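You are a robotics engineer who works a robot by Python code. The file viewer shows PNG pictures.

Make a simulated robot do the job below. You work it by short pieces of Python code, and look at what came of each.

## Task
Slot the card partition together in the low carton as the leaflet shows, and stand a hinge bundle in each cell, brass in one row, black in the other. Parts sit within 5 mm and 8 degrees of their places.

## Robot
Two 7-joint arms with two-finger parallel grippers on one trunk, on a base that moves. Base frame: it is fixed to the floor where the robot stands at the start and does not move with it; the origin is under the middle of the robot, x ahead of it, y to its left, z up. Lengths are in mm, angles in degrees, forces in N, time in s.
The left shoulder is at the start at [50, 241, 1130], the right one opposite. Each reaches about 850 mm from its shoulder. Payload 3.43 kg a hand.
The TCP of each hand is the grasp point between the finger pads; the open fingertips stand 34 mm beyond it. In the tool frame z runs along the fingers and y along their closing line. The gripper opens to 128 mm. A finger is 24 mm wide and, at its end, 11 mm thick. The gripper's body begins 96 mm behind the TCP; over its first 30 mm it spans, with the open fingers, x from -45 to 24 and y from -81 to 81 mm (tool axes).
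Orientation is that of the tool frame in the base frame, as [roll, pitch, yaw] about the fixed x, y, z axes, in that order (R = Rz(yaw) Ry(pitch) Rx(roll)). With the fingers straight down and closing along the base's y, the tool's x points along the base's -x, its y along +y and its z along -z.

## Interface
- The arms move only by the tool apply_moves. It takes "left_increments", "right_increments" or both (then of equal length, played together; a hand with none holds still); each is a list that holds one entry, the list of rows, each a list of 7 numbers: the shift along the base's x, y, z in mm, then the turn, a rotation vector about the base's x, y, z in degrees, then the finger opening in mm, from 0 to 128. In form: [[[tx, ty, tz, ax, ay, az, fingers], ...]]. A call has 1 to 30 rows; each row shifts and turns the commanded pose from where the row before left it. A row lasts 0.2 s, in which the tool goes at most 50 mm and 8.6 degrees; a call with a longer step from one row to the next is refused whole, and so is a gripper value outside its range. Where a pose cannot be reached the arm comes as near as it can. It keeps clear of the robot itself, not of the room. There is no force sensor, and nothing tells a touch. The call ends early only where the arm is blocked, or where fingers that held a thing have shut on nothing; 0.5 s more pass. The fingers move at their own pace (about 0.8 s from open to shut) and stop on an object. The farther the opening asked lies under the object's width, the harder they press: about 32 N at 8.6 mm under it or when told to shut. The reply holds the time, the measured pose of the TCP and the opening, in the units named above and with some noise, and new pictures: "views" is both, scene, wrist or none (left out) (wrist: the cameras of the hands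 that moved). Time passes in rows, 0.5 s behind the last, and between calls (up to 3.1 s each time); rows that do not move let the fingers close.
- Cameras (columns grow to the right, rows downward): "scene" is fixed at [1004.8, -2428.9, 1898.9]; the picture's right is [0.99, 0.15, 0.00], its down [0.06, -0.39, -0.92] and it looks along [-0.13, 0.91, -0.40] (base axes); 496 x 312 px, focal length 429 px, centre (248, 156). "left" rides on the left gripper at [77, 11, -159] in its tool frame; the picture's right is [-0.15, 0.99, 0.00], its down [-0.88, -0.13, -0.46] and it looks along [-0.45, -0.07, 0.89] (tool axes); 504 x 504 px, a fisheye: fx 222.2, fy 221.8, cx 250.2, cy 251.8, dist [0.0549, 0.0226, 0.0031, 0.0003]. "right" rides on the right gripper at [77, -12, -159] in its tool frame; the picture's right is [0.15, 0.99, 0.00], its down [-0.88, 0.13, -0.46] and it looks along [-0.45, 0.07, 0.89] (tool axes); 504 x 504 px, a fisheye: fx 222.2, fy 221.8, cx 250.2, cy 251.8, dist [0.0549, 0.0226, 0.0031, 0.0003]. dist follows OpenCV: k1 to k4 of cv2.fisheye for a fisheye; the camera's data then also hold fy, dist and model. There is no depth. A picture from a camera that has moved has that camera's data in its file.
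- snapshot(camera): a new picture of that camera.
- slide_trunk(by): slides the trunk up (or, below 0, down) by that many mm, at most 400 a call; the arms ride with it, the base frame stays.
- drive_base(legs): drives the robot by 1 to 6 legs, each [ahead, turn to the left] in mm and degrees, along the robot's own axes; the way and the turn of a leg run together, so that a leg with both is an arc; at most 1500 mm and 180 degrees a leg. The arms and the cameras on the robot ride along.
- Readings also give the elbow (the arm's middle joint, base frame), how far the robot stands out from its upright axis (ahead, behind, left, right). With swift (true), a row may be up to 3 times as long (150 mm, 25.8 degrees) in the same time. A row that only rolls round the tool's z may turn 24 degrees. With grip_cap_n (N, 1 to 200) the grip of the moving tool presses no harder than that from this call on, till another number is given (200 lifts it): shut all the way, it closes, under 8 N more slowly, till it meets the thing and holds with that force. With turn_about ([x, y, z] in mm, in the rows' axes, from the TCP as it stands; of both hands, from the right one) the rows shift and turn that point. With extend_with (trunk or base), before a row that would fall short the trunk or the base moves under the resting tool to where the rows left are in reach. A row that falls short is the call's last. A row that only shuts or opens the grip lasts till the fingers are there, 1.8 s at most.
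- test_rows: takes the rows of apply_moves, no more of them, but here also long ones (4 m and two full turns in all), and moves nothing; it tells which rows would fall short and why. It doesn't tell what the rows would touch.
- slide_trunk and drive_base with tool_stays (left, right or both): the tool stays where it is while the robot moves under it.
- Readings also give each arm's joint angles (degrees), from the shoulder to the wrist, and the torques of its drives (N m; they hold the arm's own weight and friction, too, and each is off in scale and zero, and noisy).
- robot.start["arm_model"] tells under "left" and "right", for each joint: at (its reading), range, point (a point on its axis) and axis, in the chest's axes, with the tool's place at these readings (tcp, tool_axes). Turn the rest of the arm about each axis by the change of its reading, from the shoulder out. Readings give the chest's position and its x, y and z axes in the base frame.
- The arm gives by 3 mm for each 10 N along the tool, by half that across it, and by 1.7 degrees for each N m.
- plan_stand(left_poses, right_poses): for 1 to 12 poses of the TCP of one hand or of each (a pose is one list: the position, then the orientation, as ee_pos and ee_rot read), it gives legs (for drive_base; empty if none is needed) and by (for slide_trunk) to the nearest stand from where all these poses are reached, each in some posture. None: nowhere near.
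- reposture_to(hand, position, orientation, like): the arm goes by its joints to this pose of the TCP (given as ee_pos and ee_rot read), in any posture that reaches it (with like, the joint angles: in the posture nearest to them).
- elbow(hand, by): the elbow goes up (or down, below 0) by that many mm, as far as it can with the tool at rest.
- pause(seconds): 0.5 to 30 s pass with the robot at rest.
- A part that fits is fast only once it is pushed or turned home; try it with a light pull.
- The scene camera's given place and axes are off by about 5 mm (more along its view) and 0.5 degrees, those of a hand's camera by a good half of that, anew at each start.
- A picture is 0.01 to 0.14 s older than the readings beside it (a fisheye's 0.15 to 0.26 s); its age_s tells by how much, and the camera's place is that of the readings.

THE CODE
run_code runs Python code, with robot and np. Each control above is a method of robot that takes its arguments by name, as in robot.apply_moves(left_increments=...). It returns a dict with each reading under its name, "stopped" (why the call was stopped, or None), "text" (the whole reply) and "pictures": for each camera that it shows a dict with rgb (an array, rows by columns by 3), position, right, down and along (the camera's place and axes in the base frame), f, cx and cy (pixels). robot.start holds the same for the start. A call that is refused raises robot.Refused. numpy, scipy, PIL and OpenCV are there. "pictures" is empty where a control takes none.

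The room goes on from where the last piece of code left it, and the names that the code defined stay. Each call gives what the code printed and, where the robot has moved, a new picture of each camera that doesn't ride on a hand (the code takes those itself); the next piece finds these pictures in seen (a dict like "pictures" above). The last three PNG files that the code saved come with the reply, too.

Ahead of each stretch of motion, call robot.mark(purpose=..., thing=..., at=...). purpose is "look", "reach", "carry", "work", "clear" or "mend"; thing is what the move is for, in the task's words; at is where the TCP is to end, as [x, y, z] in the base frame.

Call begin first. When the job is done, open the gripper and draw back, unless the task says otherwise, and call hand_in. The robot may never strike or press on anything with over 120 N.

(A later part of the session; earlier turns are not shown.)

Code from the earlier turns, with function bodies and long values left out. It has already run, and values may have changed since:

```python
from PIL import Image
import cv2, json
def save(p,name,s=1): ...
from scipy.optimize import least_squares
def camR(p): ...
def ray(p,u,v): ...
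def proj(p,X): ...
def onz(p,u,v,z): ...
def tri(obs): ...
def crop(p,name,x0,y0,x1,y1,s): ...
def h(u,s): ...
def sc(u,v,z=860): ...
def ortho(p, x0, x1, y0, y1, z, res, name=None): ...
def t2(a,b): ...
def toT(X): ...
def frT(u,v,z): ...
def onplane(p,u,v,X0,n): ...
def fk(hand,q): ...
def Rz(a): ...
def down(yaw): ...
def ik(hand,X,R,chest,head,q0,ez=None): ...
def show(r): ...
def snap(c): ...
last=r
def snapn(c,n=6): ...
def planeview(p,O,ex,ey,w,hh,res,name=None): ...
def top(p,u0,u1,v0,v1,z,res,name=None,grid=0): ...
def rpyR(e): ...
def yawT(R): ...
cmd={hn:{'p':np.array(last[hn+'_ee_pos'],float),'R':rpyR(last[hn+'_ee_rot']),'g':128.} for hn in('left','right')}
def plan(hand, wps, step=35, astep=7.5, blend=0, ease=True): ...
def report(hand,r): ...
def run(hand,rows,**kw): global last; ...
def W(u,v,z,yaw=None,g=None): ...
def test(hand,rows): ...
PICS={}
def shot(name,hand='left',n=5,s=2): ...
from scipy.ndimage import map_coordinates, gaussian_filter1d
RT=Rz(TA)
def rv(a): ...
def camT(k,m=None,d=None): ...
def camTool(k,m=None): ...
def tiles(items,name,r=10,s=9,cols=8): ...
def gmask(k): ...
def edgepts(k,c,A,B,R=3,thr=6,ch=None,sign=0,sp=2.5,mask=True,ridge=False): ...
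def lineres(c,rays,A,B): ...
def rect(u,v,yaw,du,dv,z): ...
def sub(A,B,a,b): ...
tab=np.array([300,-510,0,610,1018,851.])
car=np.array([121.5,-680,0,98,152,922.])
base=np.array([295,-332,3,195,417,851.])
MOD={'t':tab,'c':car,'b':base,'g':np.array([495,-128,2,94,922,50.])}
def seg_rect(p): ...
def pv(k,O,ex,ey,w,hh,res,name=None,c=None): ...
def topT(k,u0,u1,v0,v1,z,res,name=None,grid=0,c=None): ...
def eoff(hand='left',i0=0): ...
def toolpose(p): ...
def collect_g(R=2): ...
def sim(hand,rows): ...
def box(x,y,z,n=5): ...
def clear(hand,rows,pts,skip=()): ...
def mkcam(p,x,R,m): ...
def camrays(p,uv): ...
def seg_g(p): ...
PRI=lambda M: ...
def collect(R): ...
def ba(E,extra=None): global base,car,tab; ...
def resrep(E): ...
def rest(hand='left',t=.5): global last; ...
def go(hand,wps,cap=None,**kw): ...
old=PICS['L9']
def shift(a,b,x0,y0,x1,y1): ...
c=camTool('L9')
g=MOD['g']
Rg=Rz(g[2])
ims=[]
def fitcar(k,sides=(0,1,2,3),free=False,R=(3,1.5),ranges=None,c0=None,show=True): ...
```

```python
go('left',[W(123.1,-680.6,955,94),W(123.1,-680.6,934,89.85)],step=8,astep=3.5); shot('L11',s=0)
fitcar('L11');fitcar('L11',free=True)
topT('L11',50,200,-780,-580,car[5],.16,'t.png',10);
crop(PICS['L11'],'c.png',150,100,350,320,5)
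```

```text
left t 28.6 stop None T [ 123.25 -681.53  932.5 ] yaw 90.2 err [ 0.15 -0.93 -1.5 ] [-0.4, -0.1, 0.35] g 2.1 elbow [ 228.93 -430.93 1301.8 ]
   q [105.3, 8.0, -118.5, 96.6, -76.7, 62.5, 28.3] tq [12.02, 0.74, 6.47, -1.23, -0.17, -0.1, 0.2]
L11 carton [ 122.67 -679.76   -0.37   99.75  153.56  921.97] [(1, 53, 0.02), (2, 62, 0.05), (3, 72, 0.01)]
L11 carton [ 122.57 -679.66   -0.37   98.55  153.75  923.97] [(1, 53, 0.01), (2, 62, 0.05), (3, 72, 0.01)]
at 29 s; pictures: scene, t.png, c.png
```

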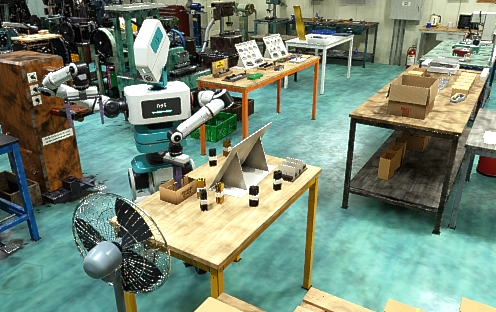

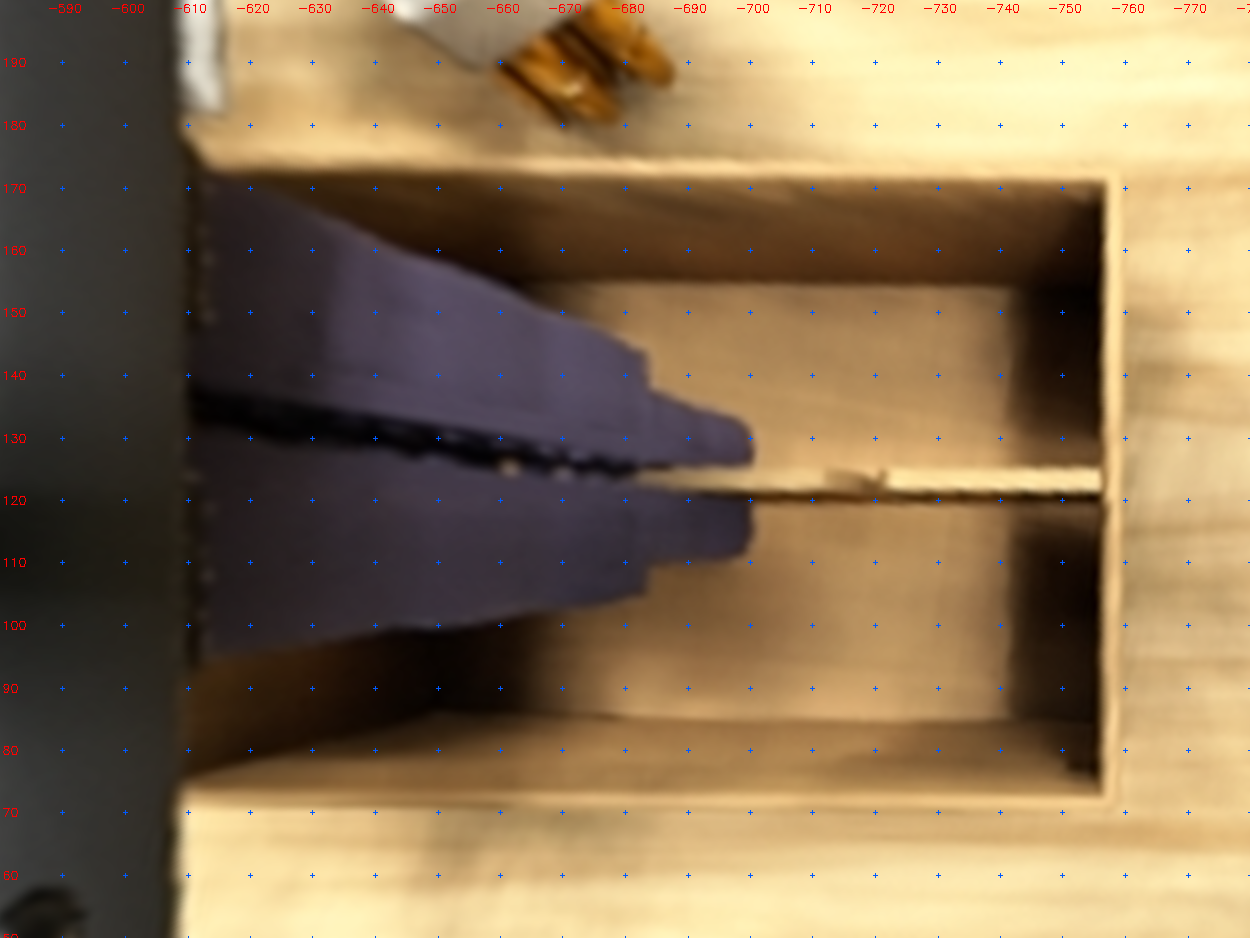

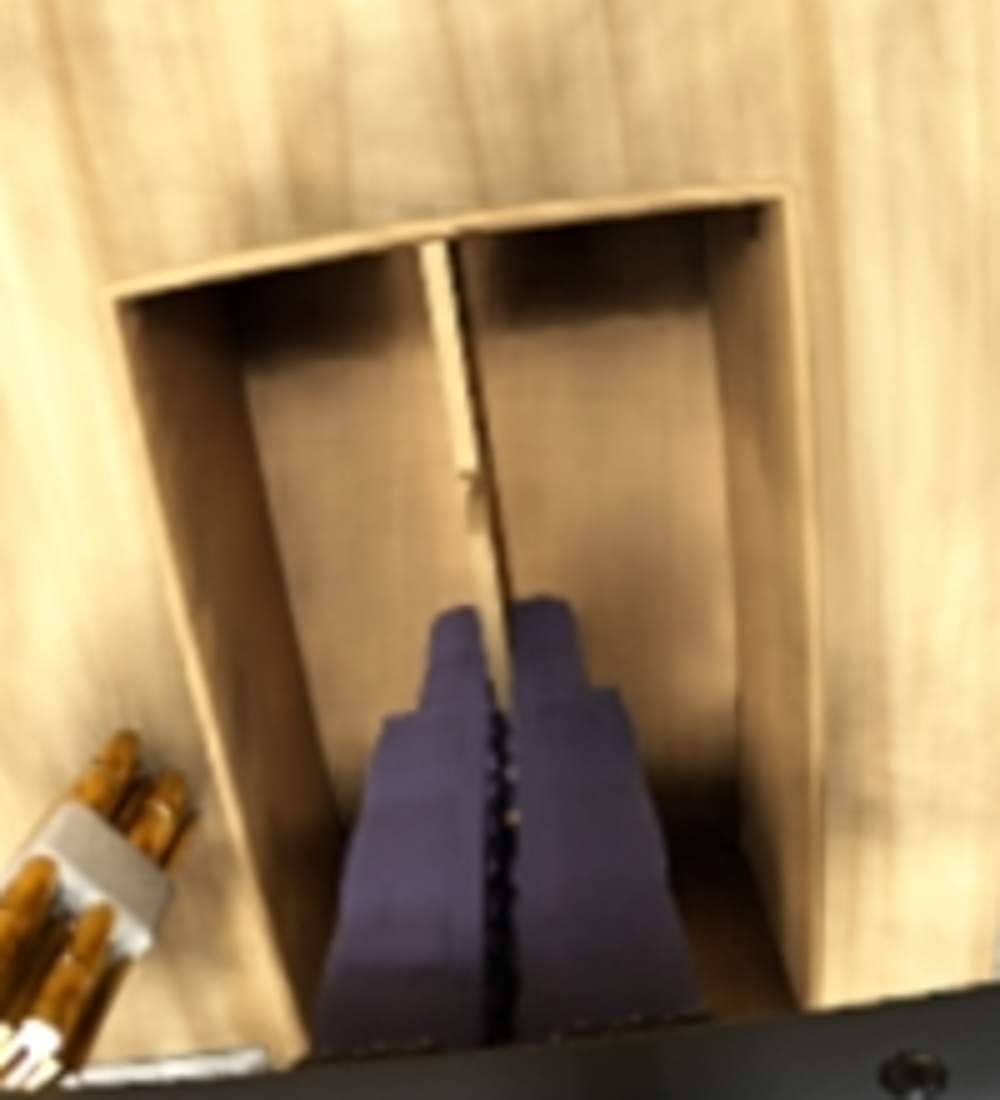

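```python
def jac(rd,hand='left'):
    q=np.array(rd[hand+'_joint angles']); C=RT.T@np.array(rd['chest axes']).T; x0,R0,_=fk(hand,q); J=[]
    for i in range(7):
        d=np.zeros(7); d[i]=.1; J.append(C@(fk(hand,q+d)[0]-x0)/np.radians(.1)/1000)
    return np.array(J)
print('torque per 10 N up',-10*jac(last)[:,2])
go('left',[W(122.7,-680.6,926,89.7)],step=4); shot('L12',s=0); fitcar('L12');
```

```text
torque per 10 N up [-3.62 -0.63 -2.79  0.73  0.01  0.02 -0.  ]
left t 29.7 stop None T [ 122.87 -681.91  926.2 ] yaw 89.6 err [ 0.17 -1.31  0.2 ] [-0.5, -0.2, -0.1] g 2.1 elbow [ 231.41 -434.78 1299.4 ]
   q [104.6, 7.4, -118.9, 96.2, -77.3, 62.0, 28.3] tq [11.99, 0.62, 6.3, -0.77, -0.19, -0.11, 0.16]
L12 carton [ 122.95 -679.15    0.02   99.75  153.56  922.6 ] [(1, 55, 0.0), (2, 62, 0.03), (3, 67, -0.01)]
at 30 s; pictures: scene
```

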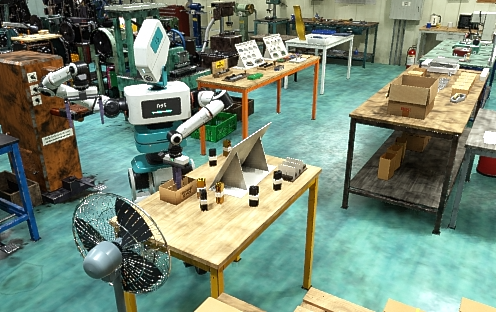

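```python
go('left',[W(122.8,-680.6,922,89.8)],step=4); shot('L13',s=0); fitcar('L13');
crop(PICS['L13'],'c.png',150,100,350,320,5)
```

```text
left t 30.4 stop None T [ 121.82 -681.48  924.7 ] yaw 89.8 err [-0.98 -0.88  2.7 ] [-0.3, -0.3, 0.0] g 2.1 elbow [ 230.83 -433.39 1293.7 ]
   q [104.3, 7.3, -119.0, 95.9, -77.4, 62.1, 28.1] tq [9.27, 0.69, 5.06, -1.26, -0.21, -0.34, 0.14]
L13 carton [ 123.44 -679.96    0.09   99.75  153.56  920.99] [(1, 56, 0.02), (2, 66, 0.03), (3, 61, 0.03)]
at 30 s; pictures: scene, c.png
```

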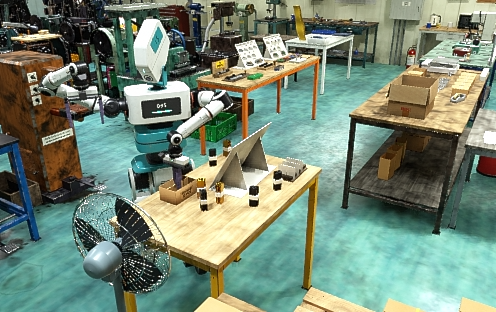

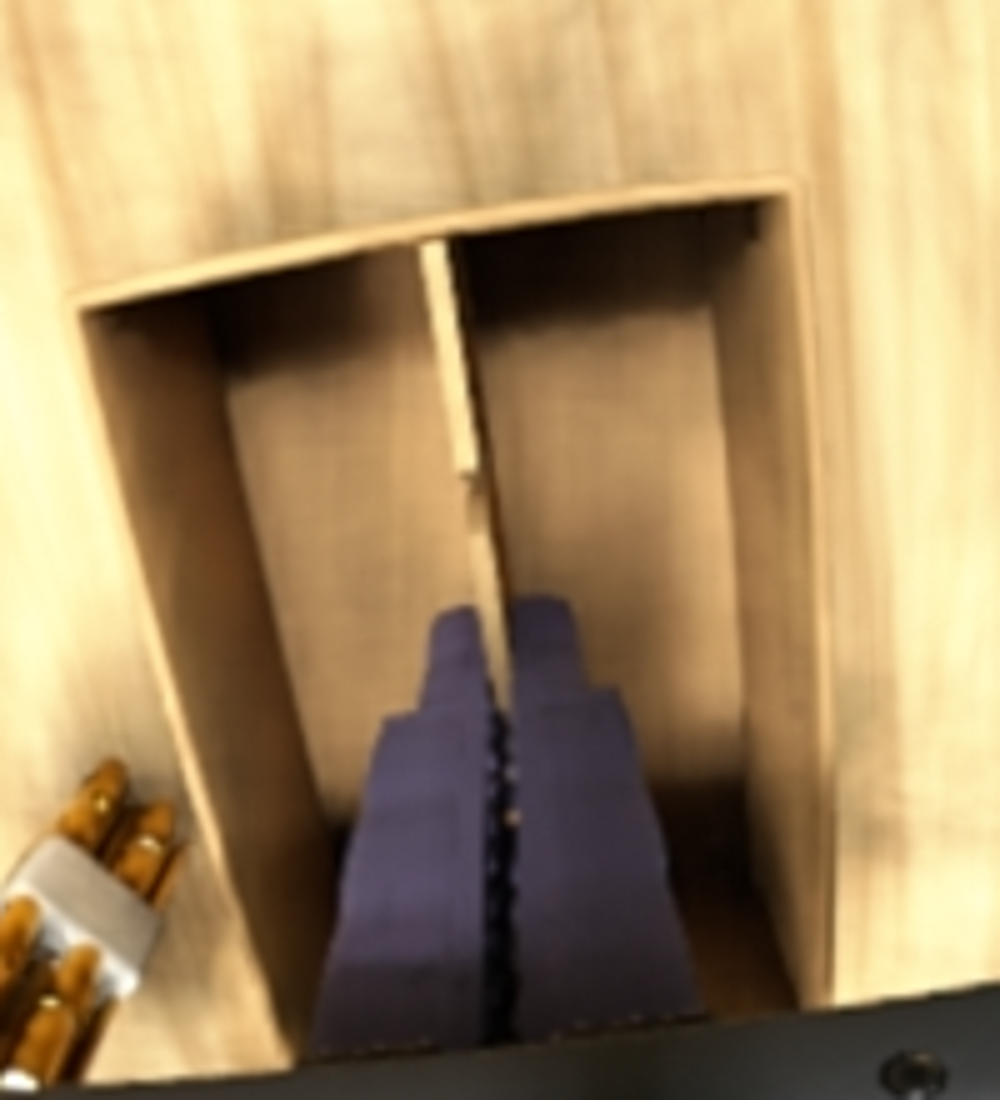

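```python
robot.mark(purpose='clear',thing='long card strip',at=frT(123,-680,1000).round().tolist())
run('left',[[0,0,1.3,0,0,0,0],[0,0,0,0,0,0,14],[0,0,0,0,0,0,14],[0,0,0,0,0,0,14]]); shot('L14',s=0); fitcar('L14')
crop(PICS['L14'],'c.png',150,100,350,320,5); topT('L14',50,200,-780,-580,920,.16,'t.png',10);
```

```text
left t 31.5 stop None T [ 123.86 -682.47  922.9 ] yaw 89.9 err [ 1.06 -1.87 -0.4 ] [-0.3, -0.2, 0.1] g 14.2 elbow [ 230.08 -437.82 1298.1 ]
   q [104.1, 7.3, -119.2, 95.9, -77.6, 61.9, 28.3] tq [12.27, 1.11, 6.5, -0.75, -0.12, -0.03, 0.18]
L14 carton [ 123.54 -680.      0.07   99.75  153.56  924.59] [(1, 50, -0.01), (2, 67, -0.02), (3, 58, -0.02)]
at 32 s; pictures: scene, c.png, t.png
```

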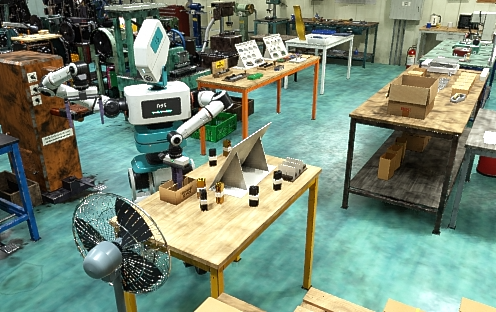

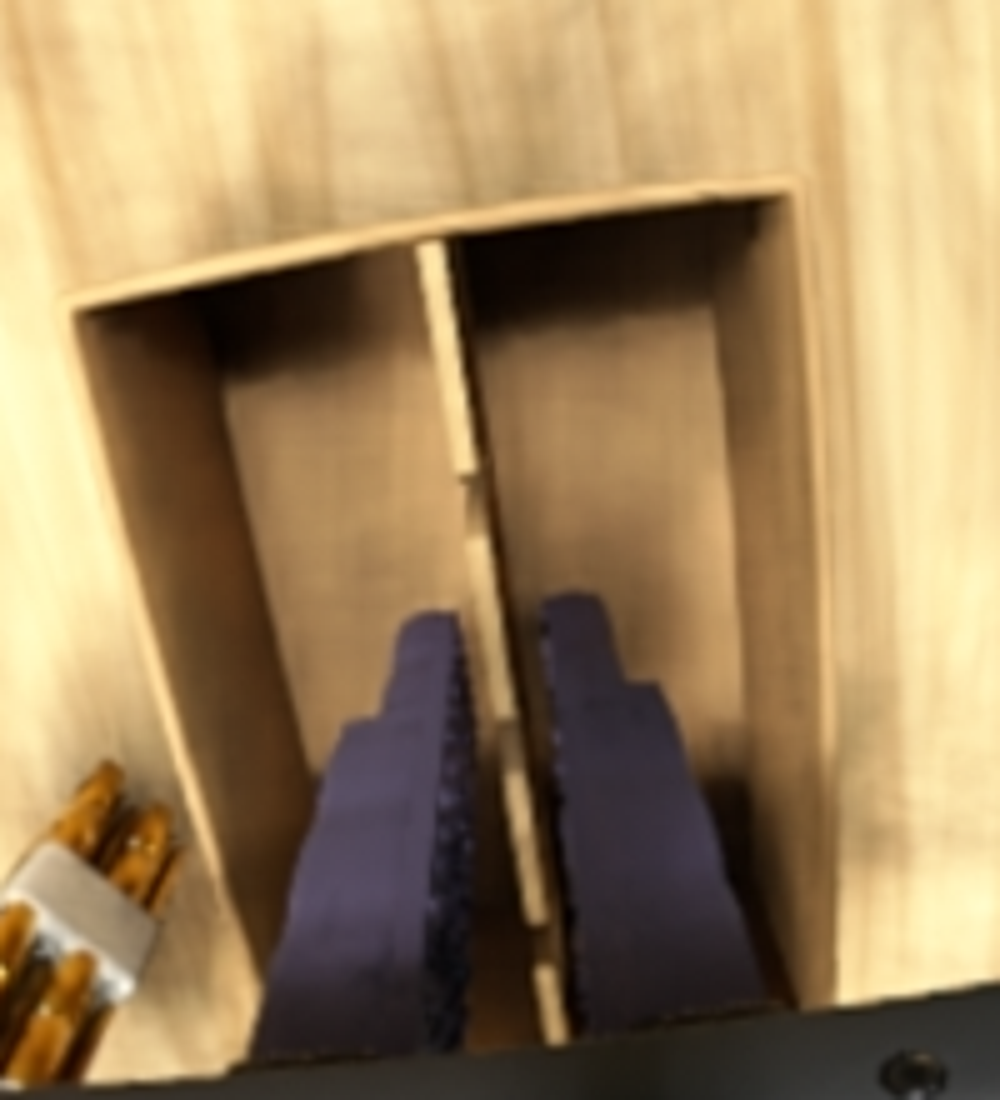

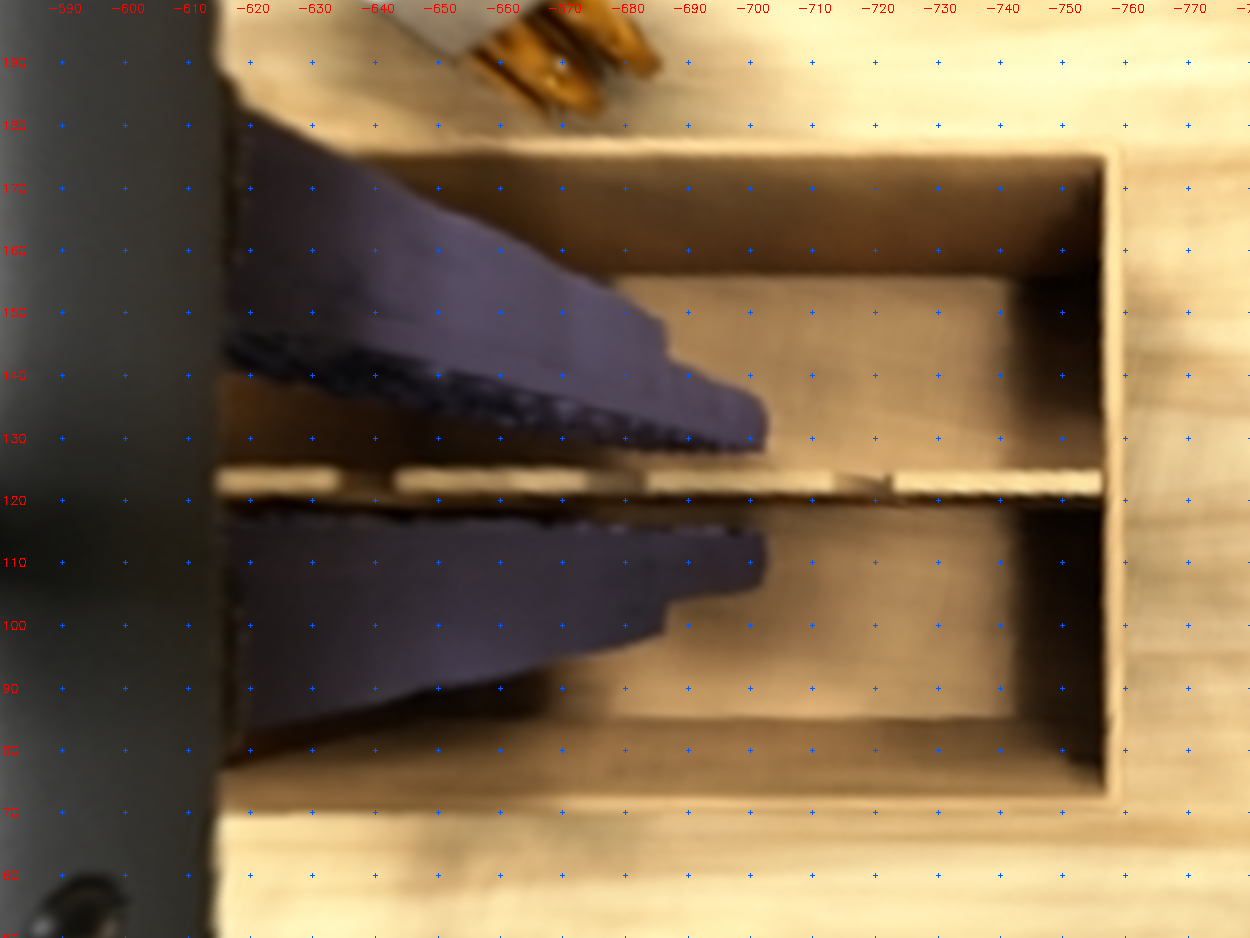

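```python
g=MOD['g']; Rg=Rz(g[2]); GC=[np.array([g[0],g[1],0])+Rg@[0,-50*i,0] for i in range(3)]
GP=[c+Rg@[-23,0,0] for c in GC]
def to_rack(i,u,v,first):
    p=GP[i]
    return plan('left',first+[W(215,-560,1165,150 if i==0 else 180,26),W(385,-320,1205,181,26),W(p[0],p[1]-20,1130,181.07,26),W(p[0],p[1],985,181.07,26)],step=[20]*len(first)+[45,45,45,36],blend=1.6)
rows=to_rack(0,0,0,[W(122.8,-680.6,1000,89.8,20)])
m=clear('left',rows,np.zeros((1,3)),skip=['brass2']); t=test('left',rows)
print([np.round(p,1).tolist() for p,R in sim('left',rows)[2:18:3]])
if m>28 and 'every row' in t['text']:
    run('left',rows[:3]) if False else None
    robot.mark(purpose='reach',thing='first cross strip',at=frT(GP[0][0],GP[0][1],931).round().tolist())
    run('left',rows); rest(); shot('L15')
    topT('L15',400,580,-250,-55,g[4],.2,'t.png',10)
```

```text
rows 29 {'leaf': 40, 'black2': 89}
every row is in reach
[[122.8, -680.6, 933.0], [122.8, -680.6, 952.3], [123.0, -680.3, 971.7], [125.7, -676.8, 991.1], [131.4, -669.4, 1010.8], [140.0, -658.1, 1030.5]]
left t 37.8 stop None T [ 466.75 -126.69  979.9 ] yaw 181.2 err [-1.29  1.32 -5.1 ] [0.4, 0.01, 0.13] g 24.0 elbow [ 179.86  -42.05 1232.8 ]
   q [127.4, 88.5, -131.1, 73.4, -88.4, 86.8, 22.2] tq [5.08, -8.0, 6.99, 0.51, -0.2, -0.13, 0.18]
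left t 38.3 stop None T [ 466.65 -126.73  980.2 ] yaw 181.2 err [-1.38  1.28 -4.8 ] [0.4, -0.09, 0.13] g 24.0 elbow [ 177.51  -39.02 1233.6 ]
   q [127.5, 88.6, -131.1, 73.5, -88.5, 86.9, 22.3] tq [5.52, -7.99, 7.05, 0.27, -0.12, -0.02, 0.17]
at 38 s; pictures: scene, L15.png, t.png
```

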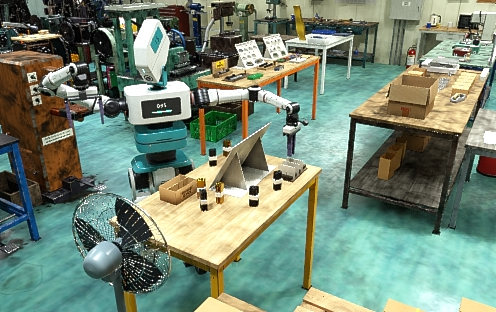

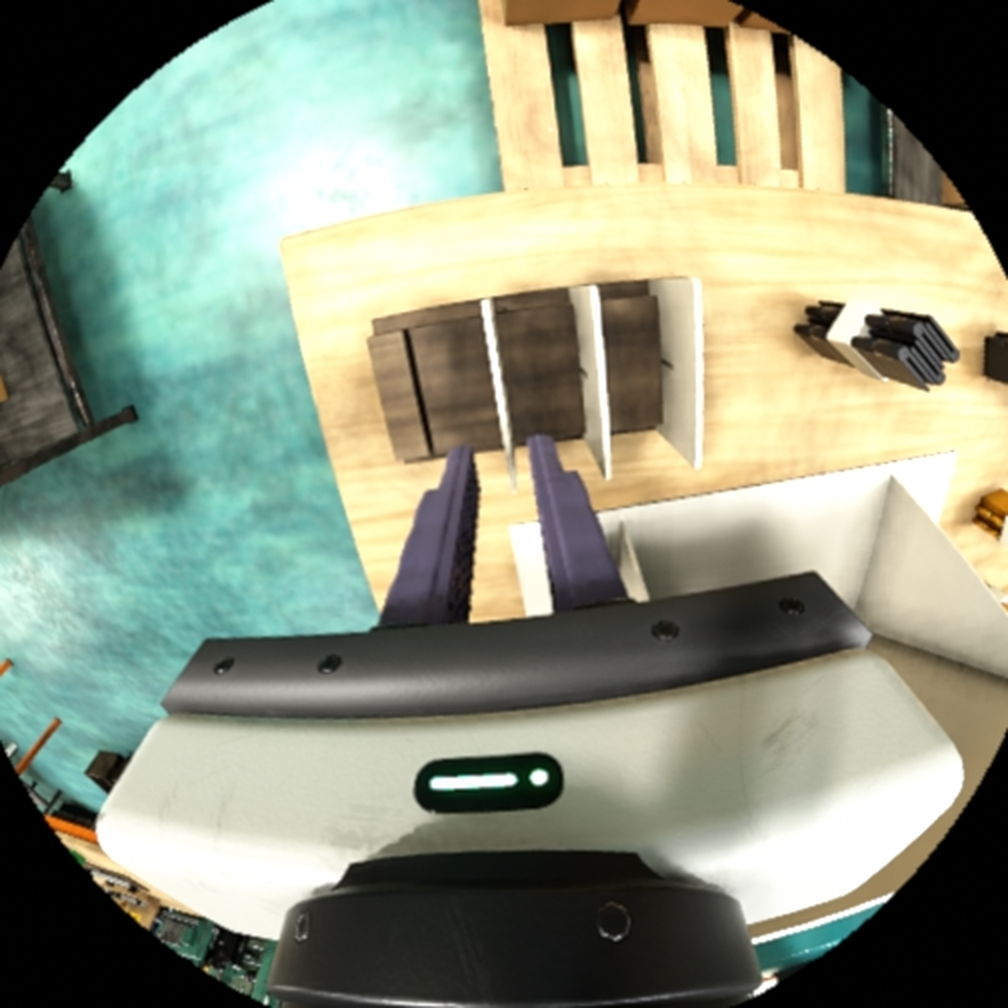

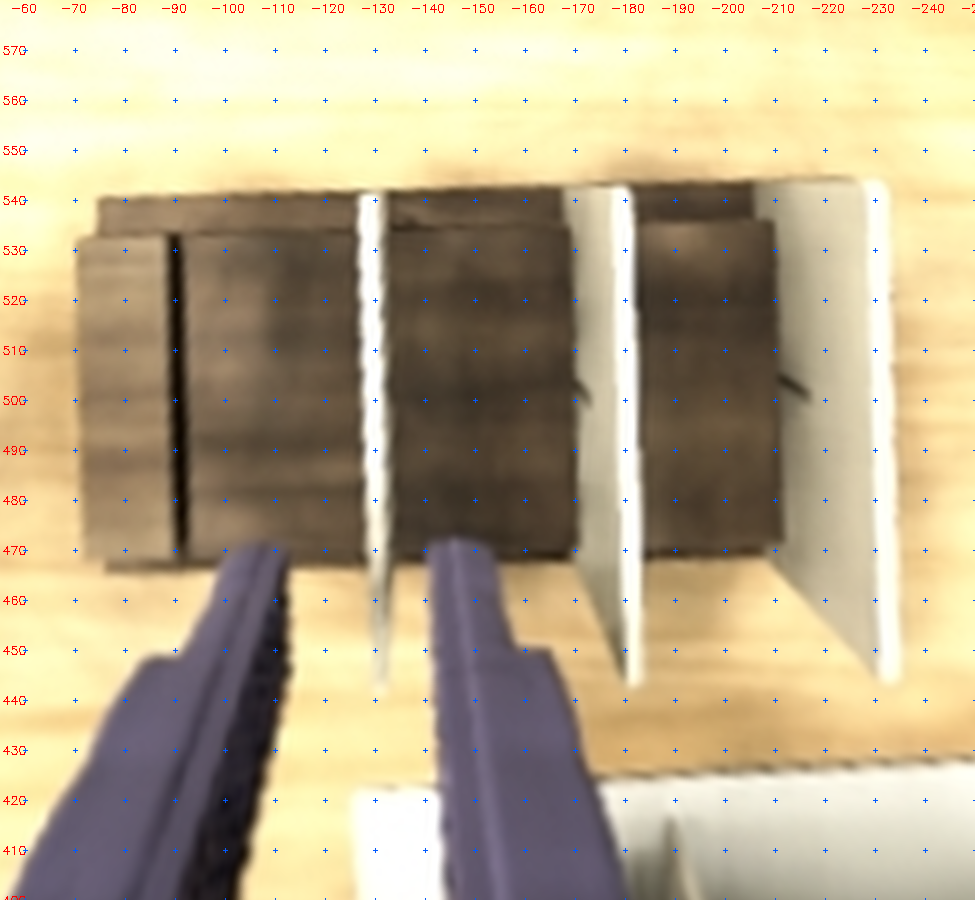

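```python
def fitcam(k,items,R=(5,2),prior=(4,4,4,.15,.15,.3)):
    p=PICS[k]; p['d']=np.zeros(6)
    for R_ in R:
        c=camT(k); E=[]
        for (A,B),(a,b),kw in items:
            e=edgepts(k,c,*sub(A,B,a,b),R=R_,**kw)
            if len(e): E.append((A,B,camrays(c,e)))
        def f(d):
            c=camT(k,None,d); r=np.concatenate([lineres(c,ry,A,B) for A,B,ry in E])/.4
            return np.r_[np.sign(r)*np.sqrt(np.log1p(r*r))*.5,d/prior]
        s=least_squares(f,p['d']); p['d']=s.x
    print(k,'d',s.x,np.sqrt(np.diag(np.linalg.inv(s.jac.T@s.jac))),[(len(ry),round(float(np.median(lineres(camT(k),ry,A,B))),2)) for A,B,ry in E]); return s.x
def rackitems(i0):
    Q=seg_g(MOD['g']); it=[(Q[i],(.2,.94),dict(thr=4,ch=[0,0,1],ridge=True,sp=3)) for i in range(i0,3)]
    for i in range(i0+1,3): it+=[(Q[3+2*i],(.1,.55),dict(thr=6,ch=[-1,0,1],sp=2))]
    T_=seg_rect(tab); B_=seg_rect(base)
    it+=[(T_[i],(.01,.99),dict(thr=10,ch=[1,0,-1],sp=6)) for i in(0,1)]+[(B_[1],(.05,.95),dict(thr=6,ch=[-.8,0,1],sign=1,sp=6))]
    return it
d=fitcam('L15',rackitems(0))
def rebase(d,hand='left'): cmd[hand]['p']=cmd[hand]['p']+RT@np.array(d[:3])
if np.abs(d[:3]).max()<6:
    rebase(d)
    go('left',[W(GP[0][0],GP[0][1],931,181.07,20)],step=18); shot('L16',s=0); fitcam('L16',rackitems(0))
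    c=camTool('L16'); im=pv('L16',[100,-25,4],[0,1,0],[-1,0,0],50,150,.15,'c.png',c=c)
```

```text
L15 d [-2.05  2.72 -3.35  0.17 -0.04  0.02] [0.44 0.21 0.36 0.1  0.14 0.09] [(24, -1.31), (24, 0.11), (24, -0.07), (6, 0.12), (26, 0.11), (27, -0.03), (26, 0.09)]
left t 39.6 stop None T [ 468.83 -130.38  930.4 ] yaw 181.2 err [ 0.79 -2.36 -0.6 ] [0.0, -0.2, 0.13] g 20.1 elbow [ 185.43  -47.85 1233.  ]
   q [120.0, 86.7, -134.3, 71.8, -83.9, 76.7, 21.4] tq [5.77, -6.53, 6.9, -0.06, -0.17, -0.07, 0.2]
L16 d [ 0.25  1.23  2.5  -0.06 -0.01  0.12] [0.29 0.13 0.25 0.08 0.12 0.08] [(21, -0.34), (30, 0.39), (29, -0.51), (9, -0.12), (31, -0.01), (28, -0.01), (28, 0.0)]
at 40 s; pictures: scene, c.png
```

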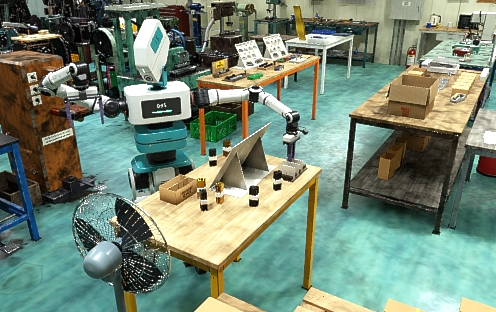

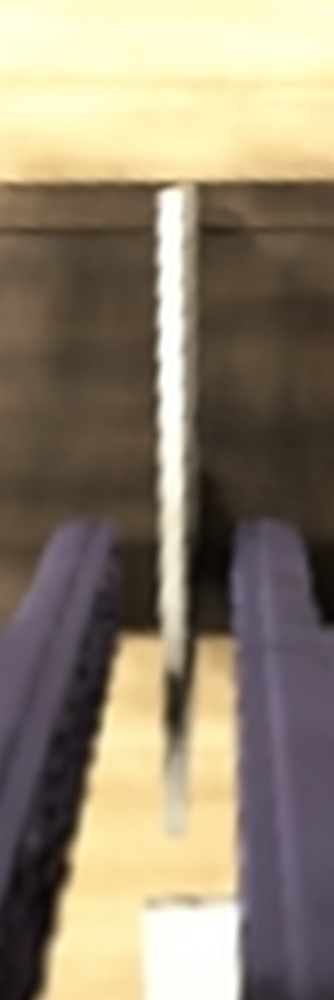

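```python
run('left',[[*(RT@[0,-1.,0]),0,0,0,0]]+[[0]*7]*3); shot('L17',s=0); fitcam('L17',rackitems(1))
c=camTool('L17'); im=pv('L17',[100,-25,4],[0,1,0],[-1,0,0],50,150,.15,'c.png',c=c)
```

```text
left t 41.0 stop None T [ 468.85 -130.69  932.2 ] yaw 181.4 err [ 0.82 -1.68  1.2 ] [0.01, -0.3, 0.33] g 1.7 elbow [ 186.26  -44.14 1234.4 ]
   q [120.0, 86.5, -134.2, 72.0, -84.0, 76.9, 22.0] tq [5.55, -7.69, 7.03, 0.25, 0.27, -0.18, 0.11]
L17 d [ 0.64  0.92  3.64 -0.05 -0.03  0.32] [0.29 0.15 0.27 0.09 0.12 0.08] [(30, 0.25), (29, -0.46), (9, -0.06), (31, -0.09), (27, -0.01), (31, 0.05)]
at 41 s; pictures: scene, c.png
```

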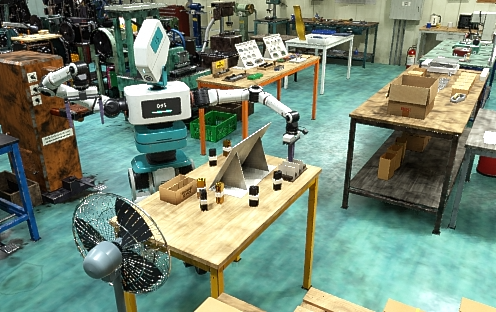

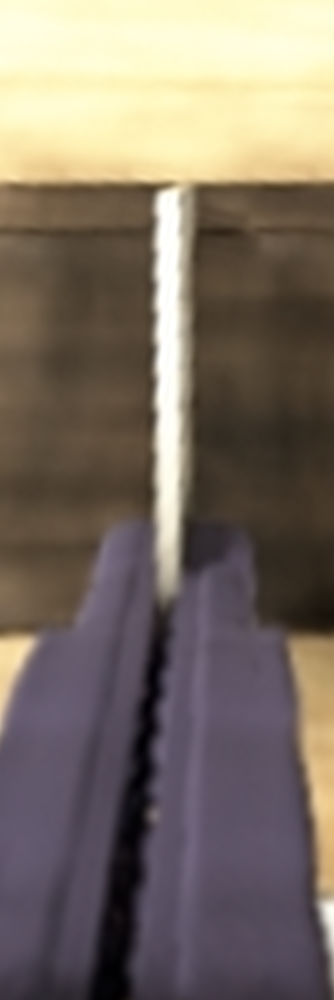

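```python
rebase([.6,0,3.])
XC=box((-27,73),(0,0),(0,80),9)
def to_carton(u,v):
    p=toT(cmd['left']['p'])
    return plan('left',[W(p[0],p[1],p[2]+36),W(p[0]+2,p[1]-5,1040),W(455,min(p[1]-70,-230),1195),W(375,-370,1248,180),W(200,-565,1205),W(u,v,1016,180)],step=[12,30,42,42,42,36],blend=1.5)
rows=to_carton(100.5,-679.8)
m=clear('left',rows,XC); t=test('left',rows)
if m>28 and 'every row' in t['text']:
    robot.mark(purpose='carry',thing='first cross strip into the middle slot',at=frT(100.5,-679.8,929).round().tolist())
    run('left',rows); rest(); shot('L18'); fitcar('L18')
    topT('L18',50,200,-780,-580,922,.16,'t.png',10)
```

```text
rows 28 {'leaf': 27, 'brass2': 22, 'black2': 94}
every row is in reach
at 41 s; pictures: scene
```

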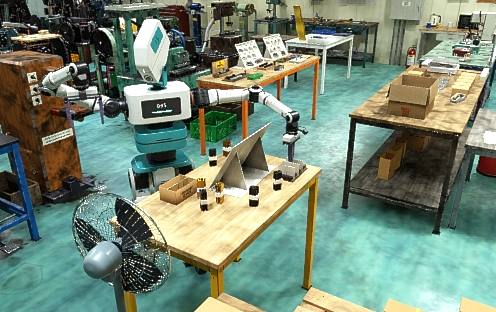

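```python
def to_carton(u,v):
    p=toT(cmd['left']['p'])
    return plan('left',[W(p[0],p[1],p[2]+36),W(p[0]+2,p[1]-5,1040),W(455,min(p[1]-70,-230),1200),W(375,-370,1252,180),W(195,-565,1215),W(u+10,v+12,1075),W(u,v,1016,180)],step=[12,30,44,44,44,42,30],blend=1.5)
rows=to_carton(100.5,-679.8)
m=clear('left',rows,XC); t=test('left',rows)
if m>26 and 'every row' in t['text']:
    robot.mark(purpose='carry',thing='first cross strip into the middle slot',at=frT(100.5,-679.8,929).round().tolist())
    run('left',rows); rest(); shot('L18'); fitcar('L18')
    topT('L18',50,200,-780,-580,922,.16,'t.png',10)
```

```text
rows 28 {'leaf': 35, 'brass2': 34}
every row is in reach
left t 47.2 stop None T [  99.98 -684.98 1015.3 ] yaw 180.2 err [-0.52 -5.18 -0.7 ] [0.1, -0.2, 0.2] g 1.7 elbow [ 211.38 -429.39 1355.9 ]
   q [115.9, 6.7, -114.1, 98.1, -65.6, 68.0, 117.8] tq [11.74, 2.35, 6.49, -1.74, -0.13, -0.01, 0.15]
left t 47.7 stop None T [ 100.07 -684.94 1015.7 ] yaw 180.2 err [-0.43 -5.14 -0.3 ] [0.1, -0.2, 0.2] g 1.7 elbow [ 212.41 -426.68 1354.2 ]
   q [115.9, 6.7, -114.1, 98.1, -65.6, 68.0, 117.7] tq [11.5, 2.27, 6.24, -2.09, -0.13, 0.0, 0.16]
L18 carton [ 123.58 -677.52   -0.24   99.75  153.56  925.03] [(0, 38, 0.01), (1, 65, 0.02), (2, 27, 0.08), (3, 16, -0.26)]
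at 48 s; pictures: scene, L18.png, t.png
```

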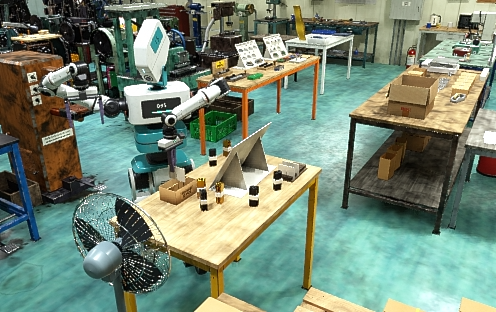

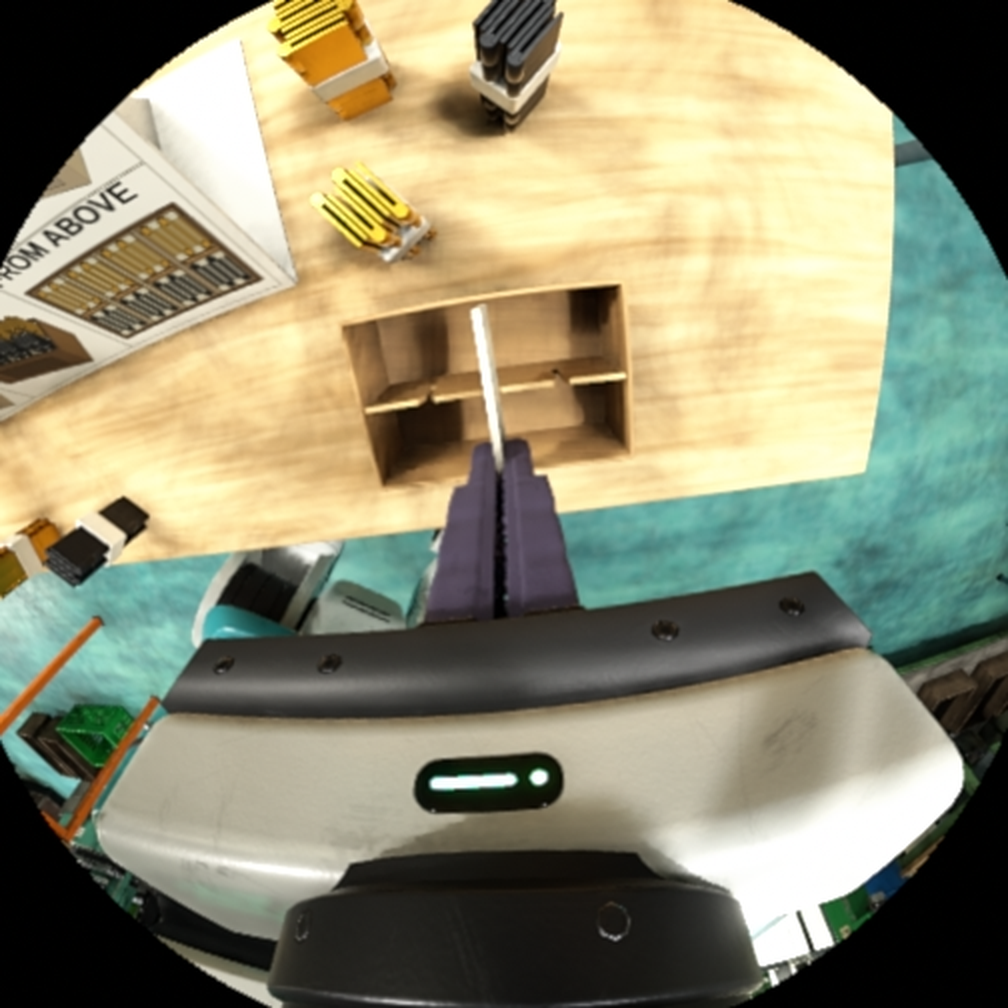

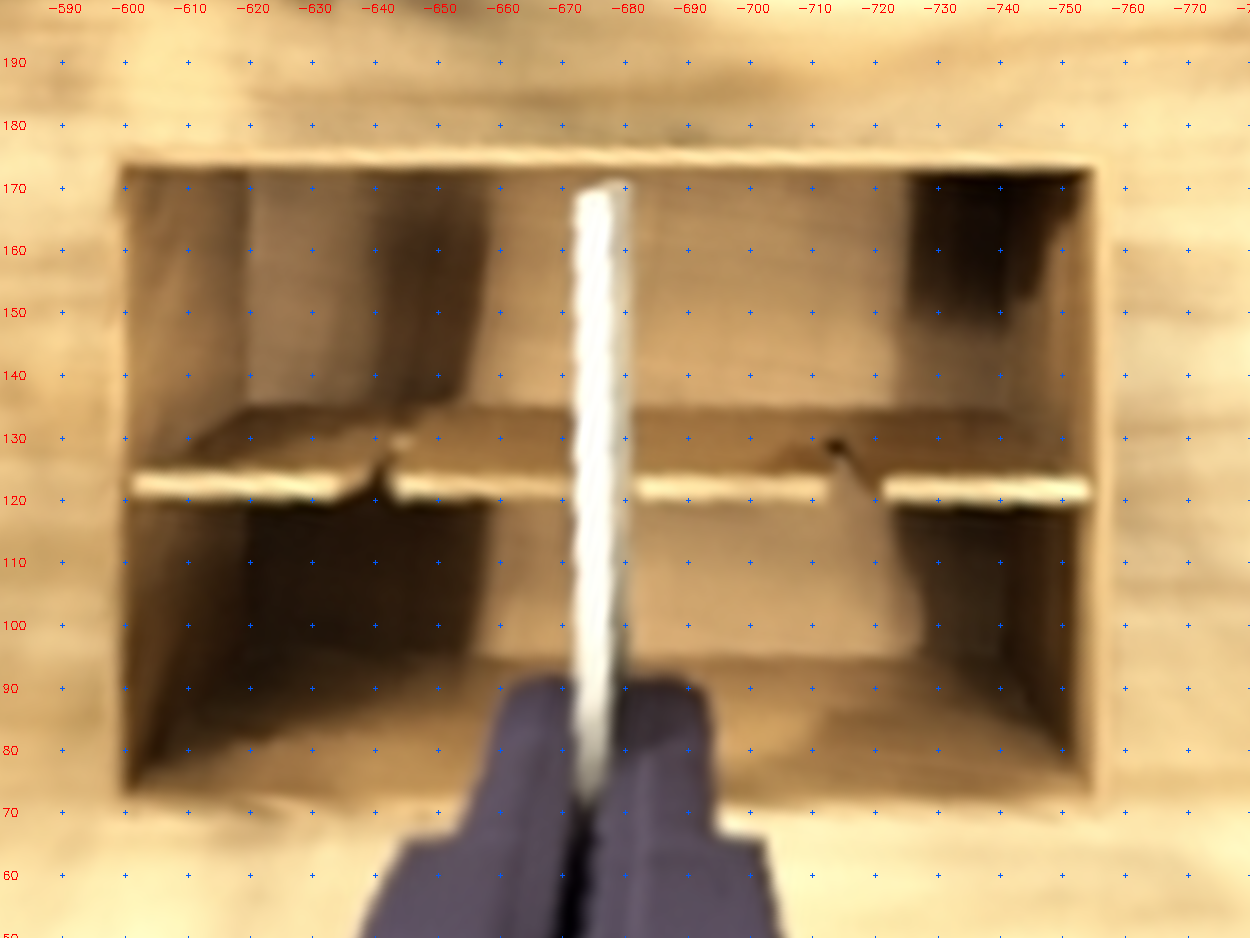

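```python
def prof(k,A,B,w,n=200,c=None,wd=None):
    c=c or camT(k); A=np.array(A,float);B=np.array(B,float); t=np.linspace(0,1,n); d=(B-A)/np.linalg.norm(B-A); nn=np.array([-d[1],d[0],0])
    im=PICS[k]['rgb'].astype(float); out=0
    for o in np.linspace(-w,w,5):
        q=proj(c,A+t[:,None]*(B-A)+o*nn); out=out+np.stack([map_coordinates(im[...,j],[q[:,1],q[:,0]],order=1) for j in range(3)],1)/5
    return A+t[:,None]*(B-A),out
def lookx(k,v,z=923):
    shot(k,s=0); par=fitcar(k,R=(4,1.5))
    a=topT(k,60,185,v-55,v+55,par[5]-1.5,.13,None,10)
    b=pv(k,[100,-25,7],[0,1,0],[-1,0,0],50,125,.13,c=camTool(k)).copy()
    for x in range(0,100,10): cv2.drawMarker(b,(int(25/.13)+60,int((100-x)/.13)),(255,0,0),cv2.MARKER_CROSS,8,1)
    Image.fromarray(np.hstack([a,b[:len(a)]])).save('t.png'); return par
go('left',[W(101,-677.5,1005,179.8)],step=5); lookx('L19',-678);
```

```text
left t 48.7 stop None T [ 101.27 -680.54 1005.2 ] yaw 179.7 err [ 0.27 -3.04  0.2 ] [0.2, -0.2, -0.1] g 1.7 elbow [ 215.04 -427.53 1352.4 ]
   q [115.0, 6.8, -115.0, 98.7, -66.8, 66.9, 117.7] tq [11.37, 1.61, 6.18, -1.81, -0.19, -0.08, 0.2]
L19 carton [ 122.77 -677.25    0.13   99.75  153.55  922.96] [(0, 39, 0.08), (1, 67, 0.02), (2, 40, 0.04), (3, 17, -0.4)]
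at 49 s; pictures: scene, t.png
```

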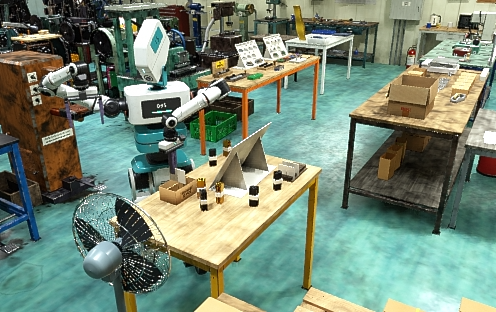

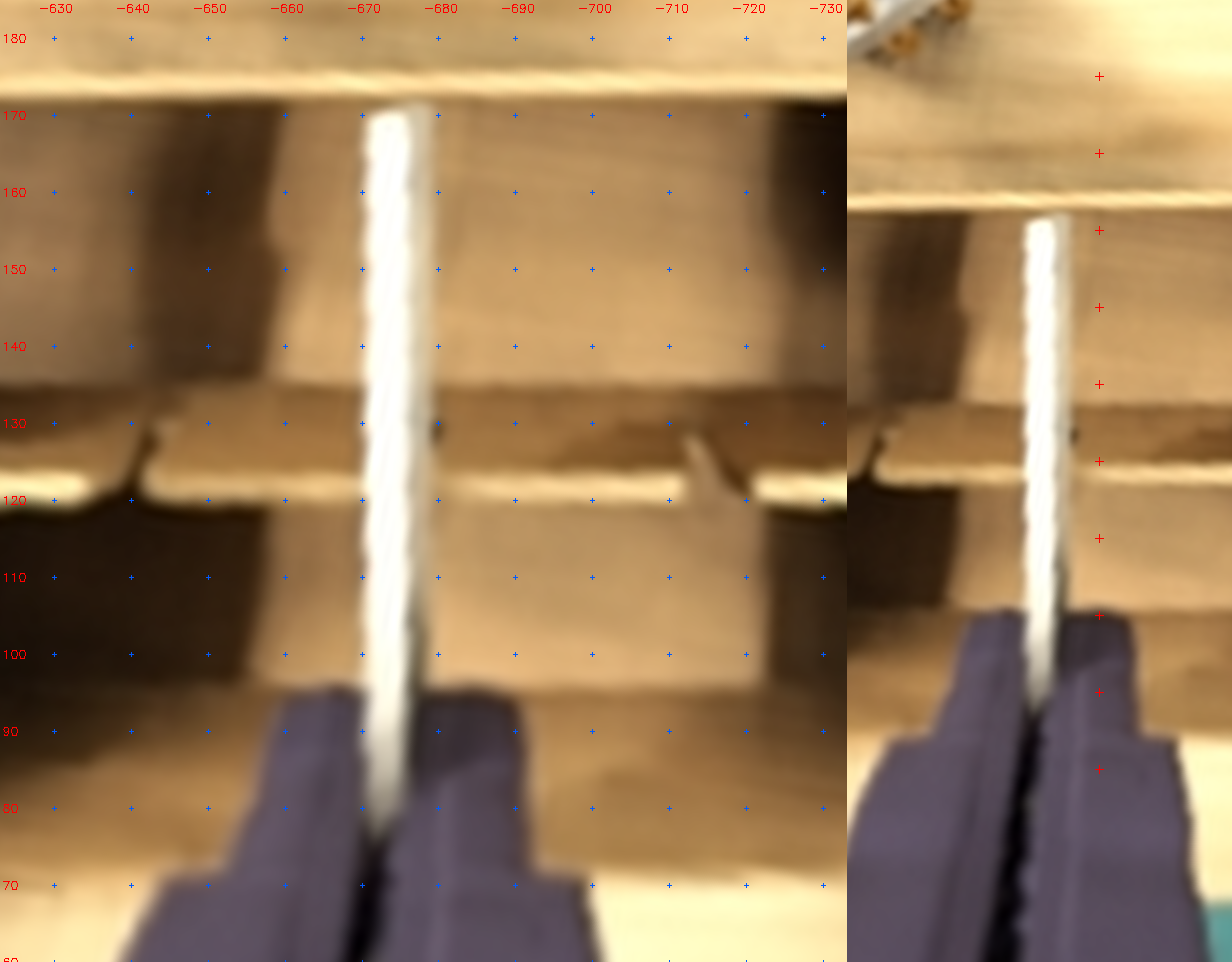

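```python
go('left',[W(101,-677.1,990,180.05)],step=4); lookx('L20',-678);
```

```text
left t 49.9 stop None T [ 101.39 -681.35  994.  ] yaw 179.7 err [ 0.39 -4.25  4.  ] [0.2, -1.6, -0.35] g 1.7 elbow [ 209.62 -432.18 1350.9 ]
   q [114.7, 5.9, -116.2, 99.4, -68.7, 65.7, 119.5] tq [7.14, 0.85, 3.84, -1.24, 0.27, -0.57, 0.13]
L20 carton [ 121.73 -677.97    0.12   99.75  153.55  918.35] [(0, 40, 0.35), (1, 70, -0.0), (2, 41, 0.11), (3, 19, -0.38)]
at 50 s; pictures: scene, t.png
```

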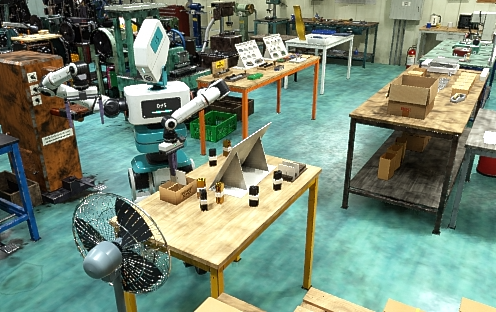

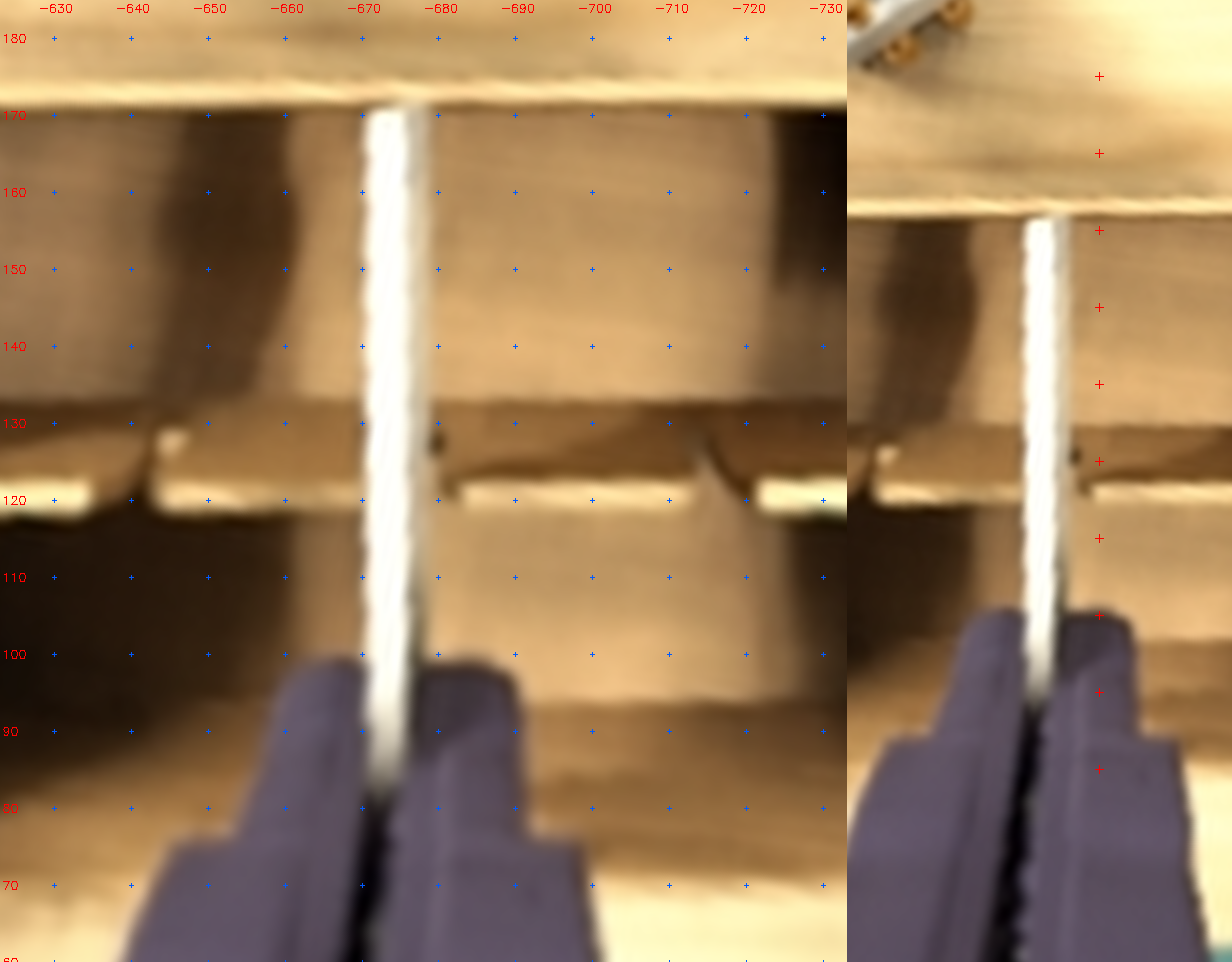

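```python
robot.mark(purpose='mend',thing='first cross strip, corner caught on the carton rim',at=frT(100,-677.3,1002).round().tolist())
go('left',[W(101,-677.2,998),W(100,-677.3,1002)],step=4); rest(); lookx('L21',-678);
```

```text
left t 51.2 stop None T [ 100.35 -680.16 1002.2 ] yaw 180.2 err [ 0.35 -2.86  0.2 ] [0.1, -0.2, 0.15] g 1.7 elbow [ 214.89 -427.16 1350.2 ]
   q [114.9, 7.0, -115.2, 99.3, -67.2, 66.3, 118.7] tq [11.78, 2.2, 6.28, -1.67, -0.17, -0.07, 0.17]
left t 51.7 stop None T [ 100.57 -680.18 1002.3 ] yaw 180.3 err [ 0.57 -2.88  0.3 ] [0.1, -0.2, 0.25] g 1.7 elbow [ 214.89 -427.16 1350.2 ]
   q [114.9, 7.0, -115.2, 99.3, -67.2, 66.4, 118.7] tq [11.25, 1.65, 6.22, -1.81, -0.12, -0.05, 0.18]
L21 carton [ 122.43 -678.4    -0.2    99.75  153.56  924.85] [(0, 40, 0.01), (1, 68, 0.01), (2, 41, 0.01), (3, 20, -0.13)]
at 52 s; pictures: scene, t.png
```

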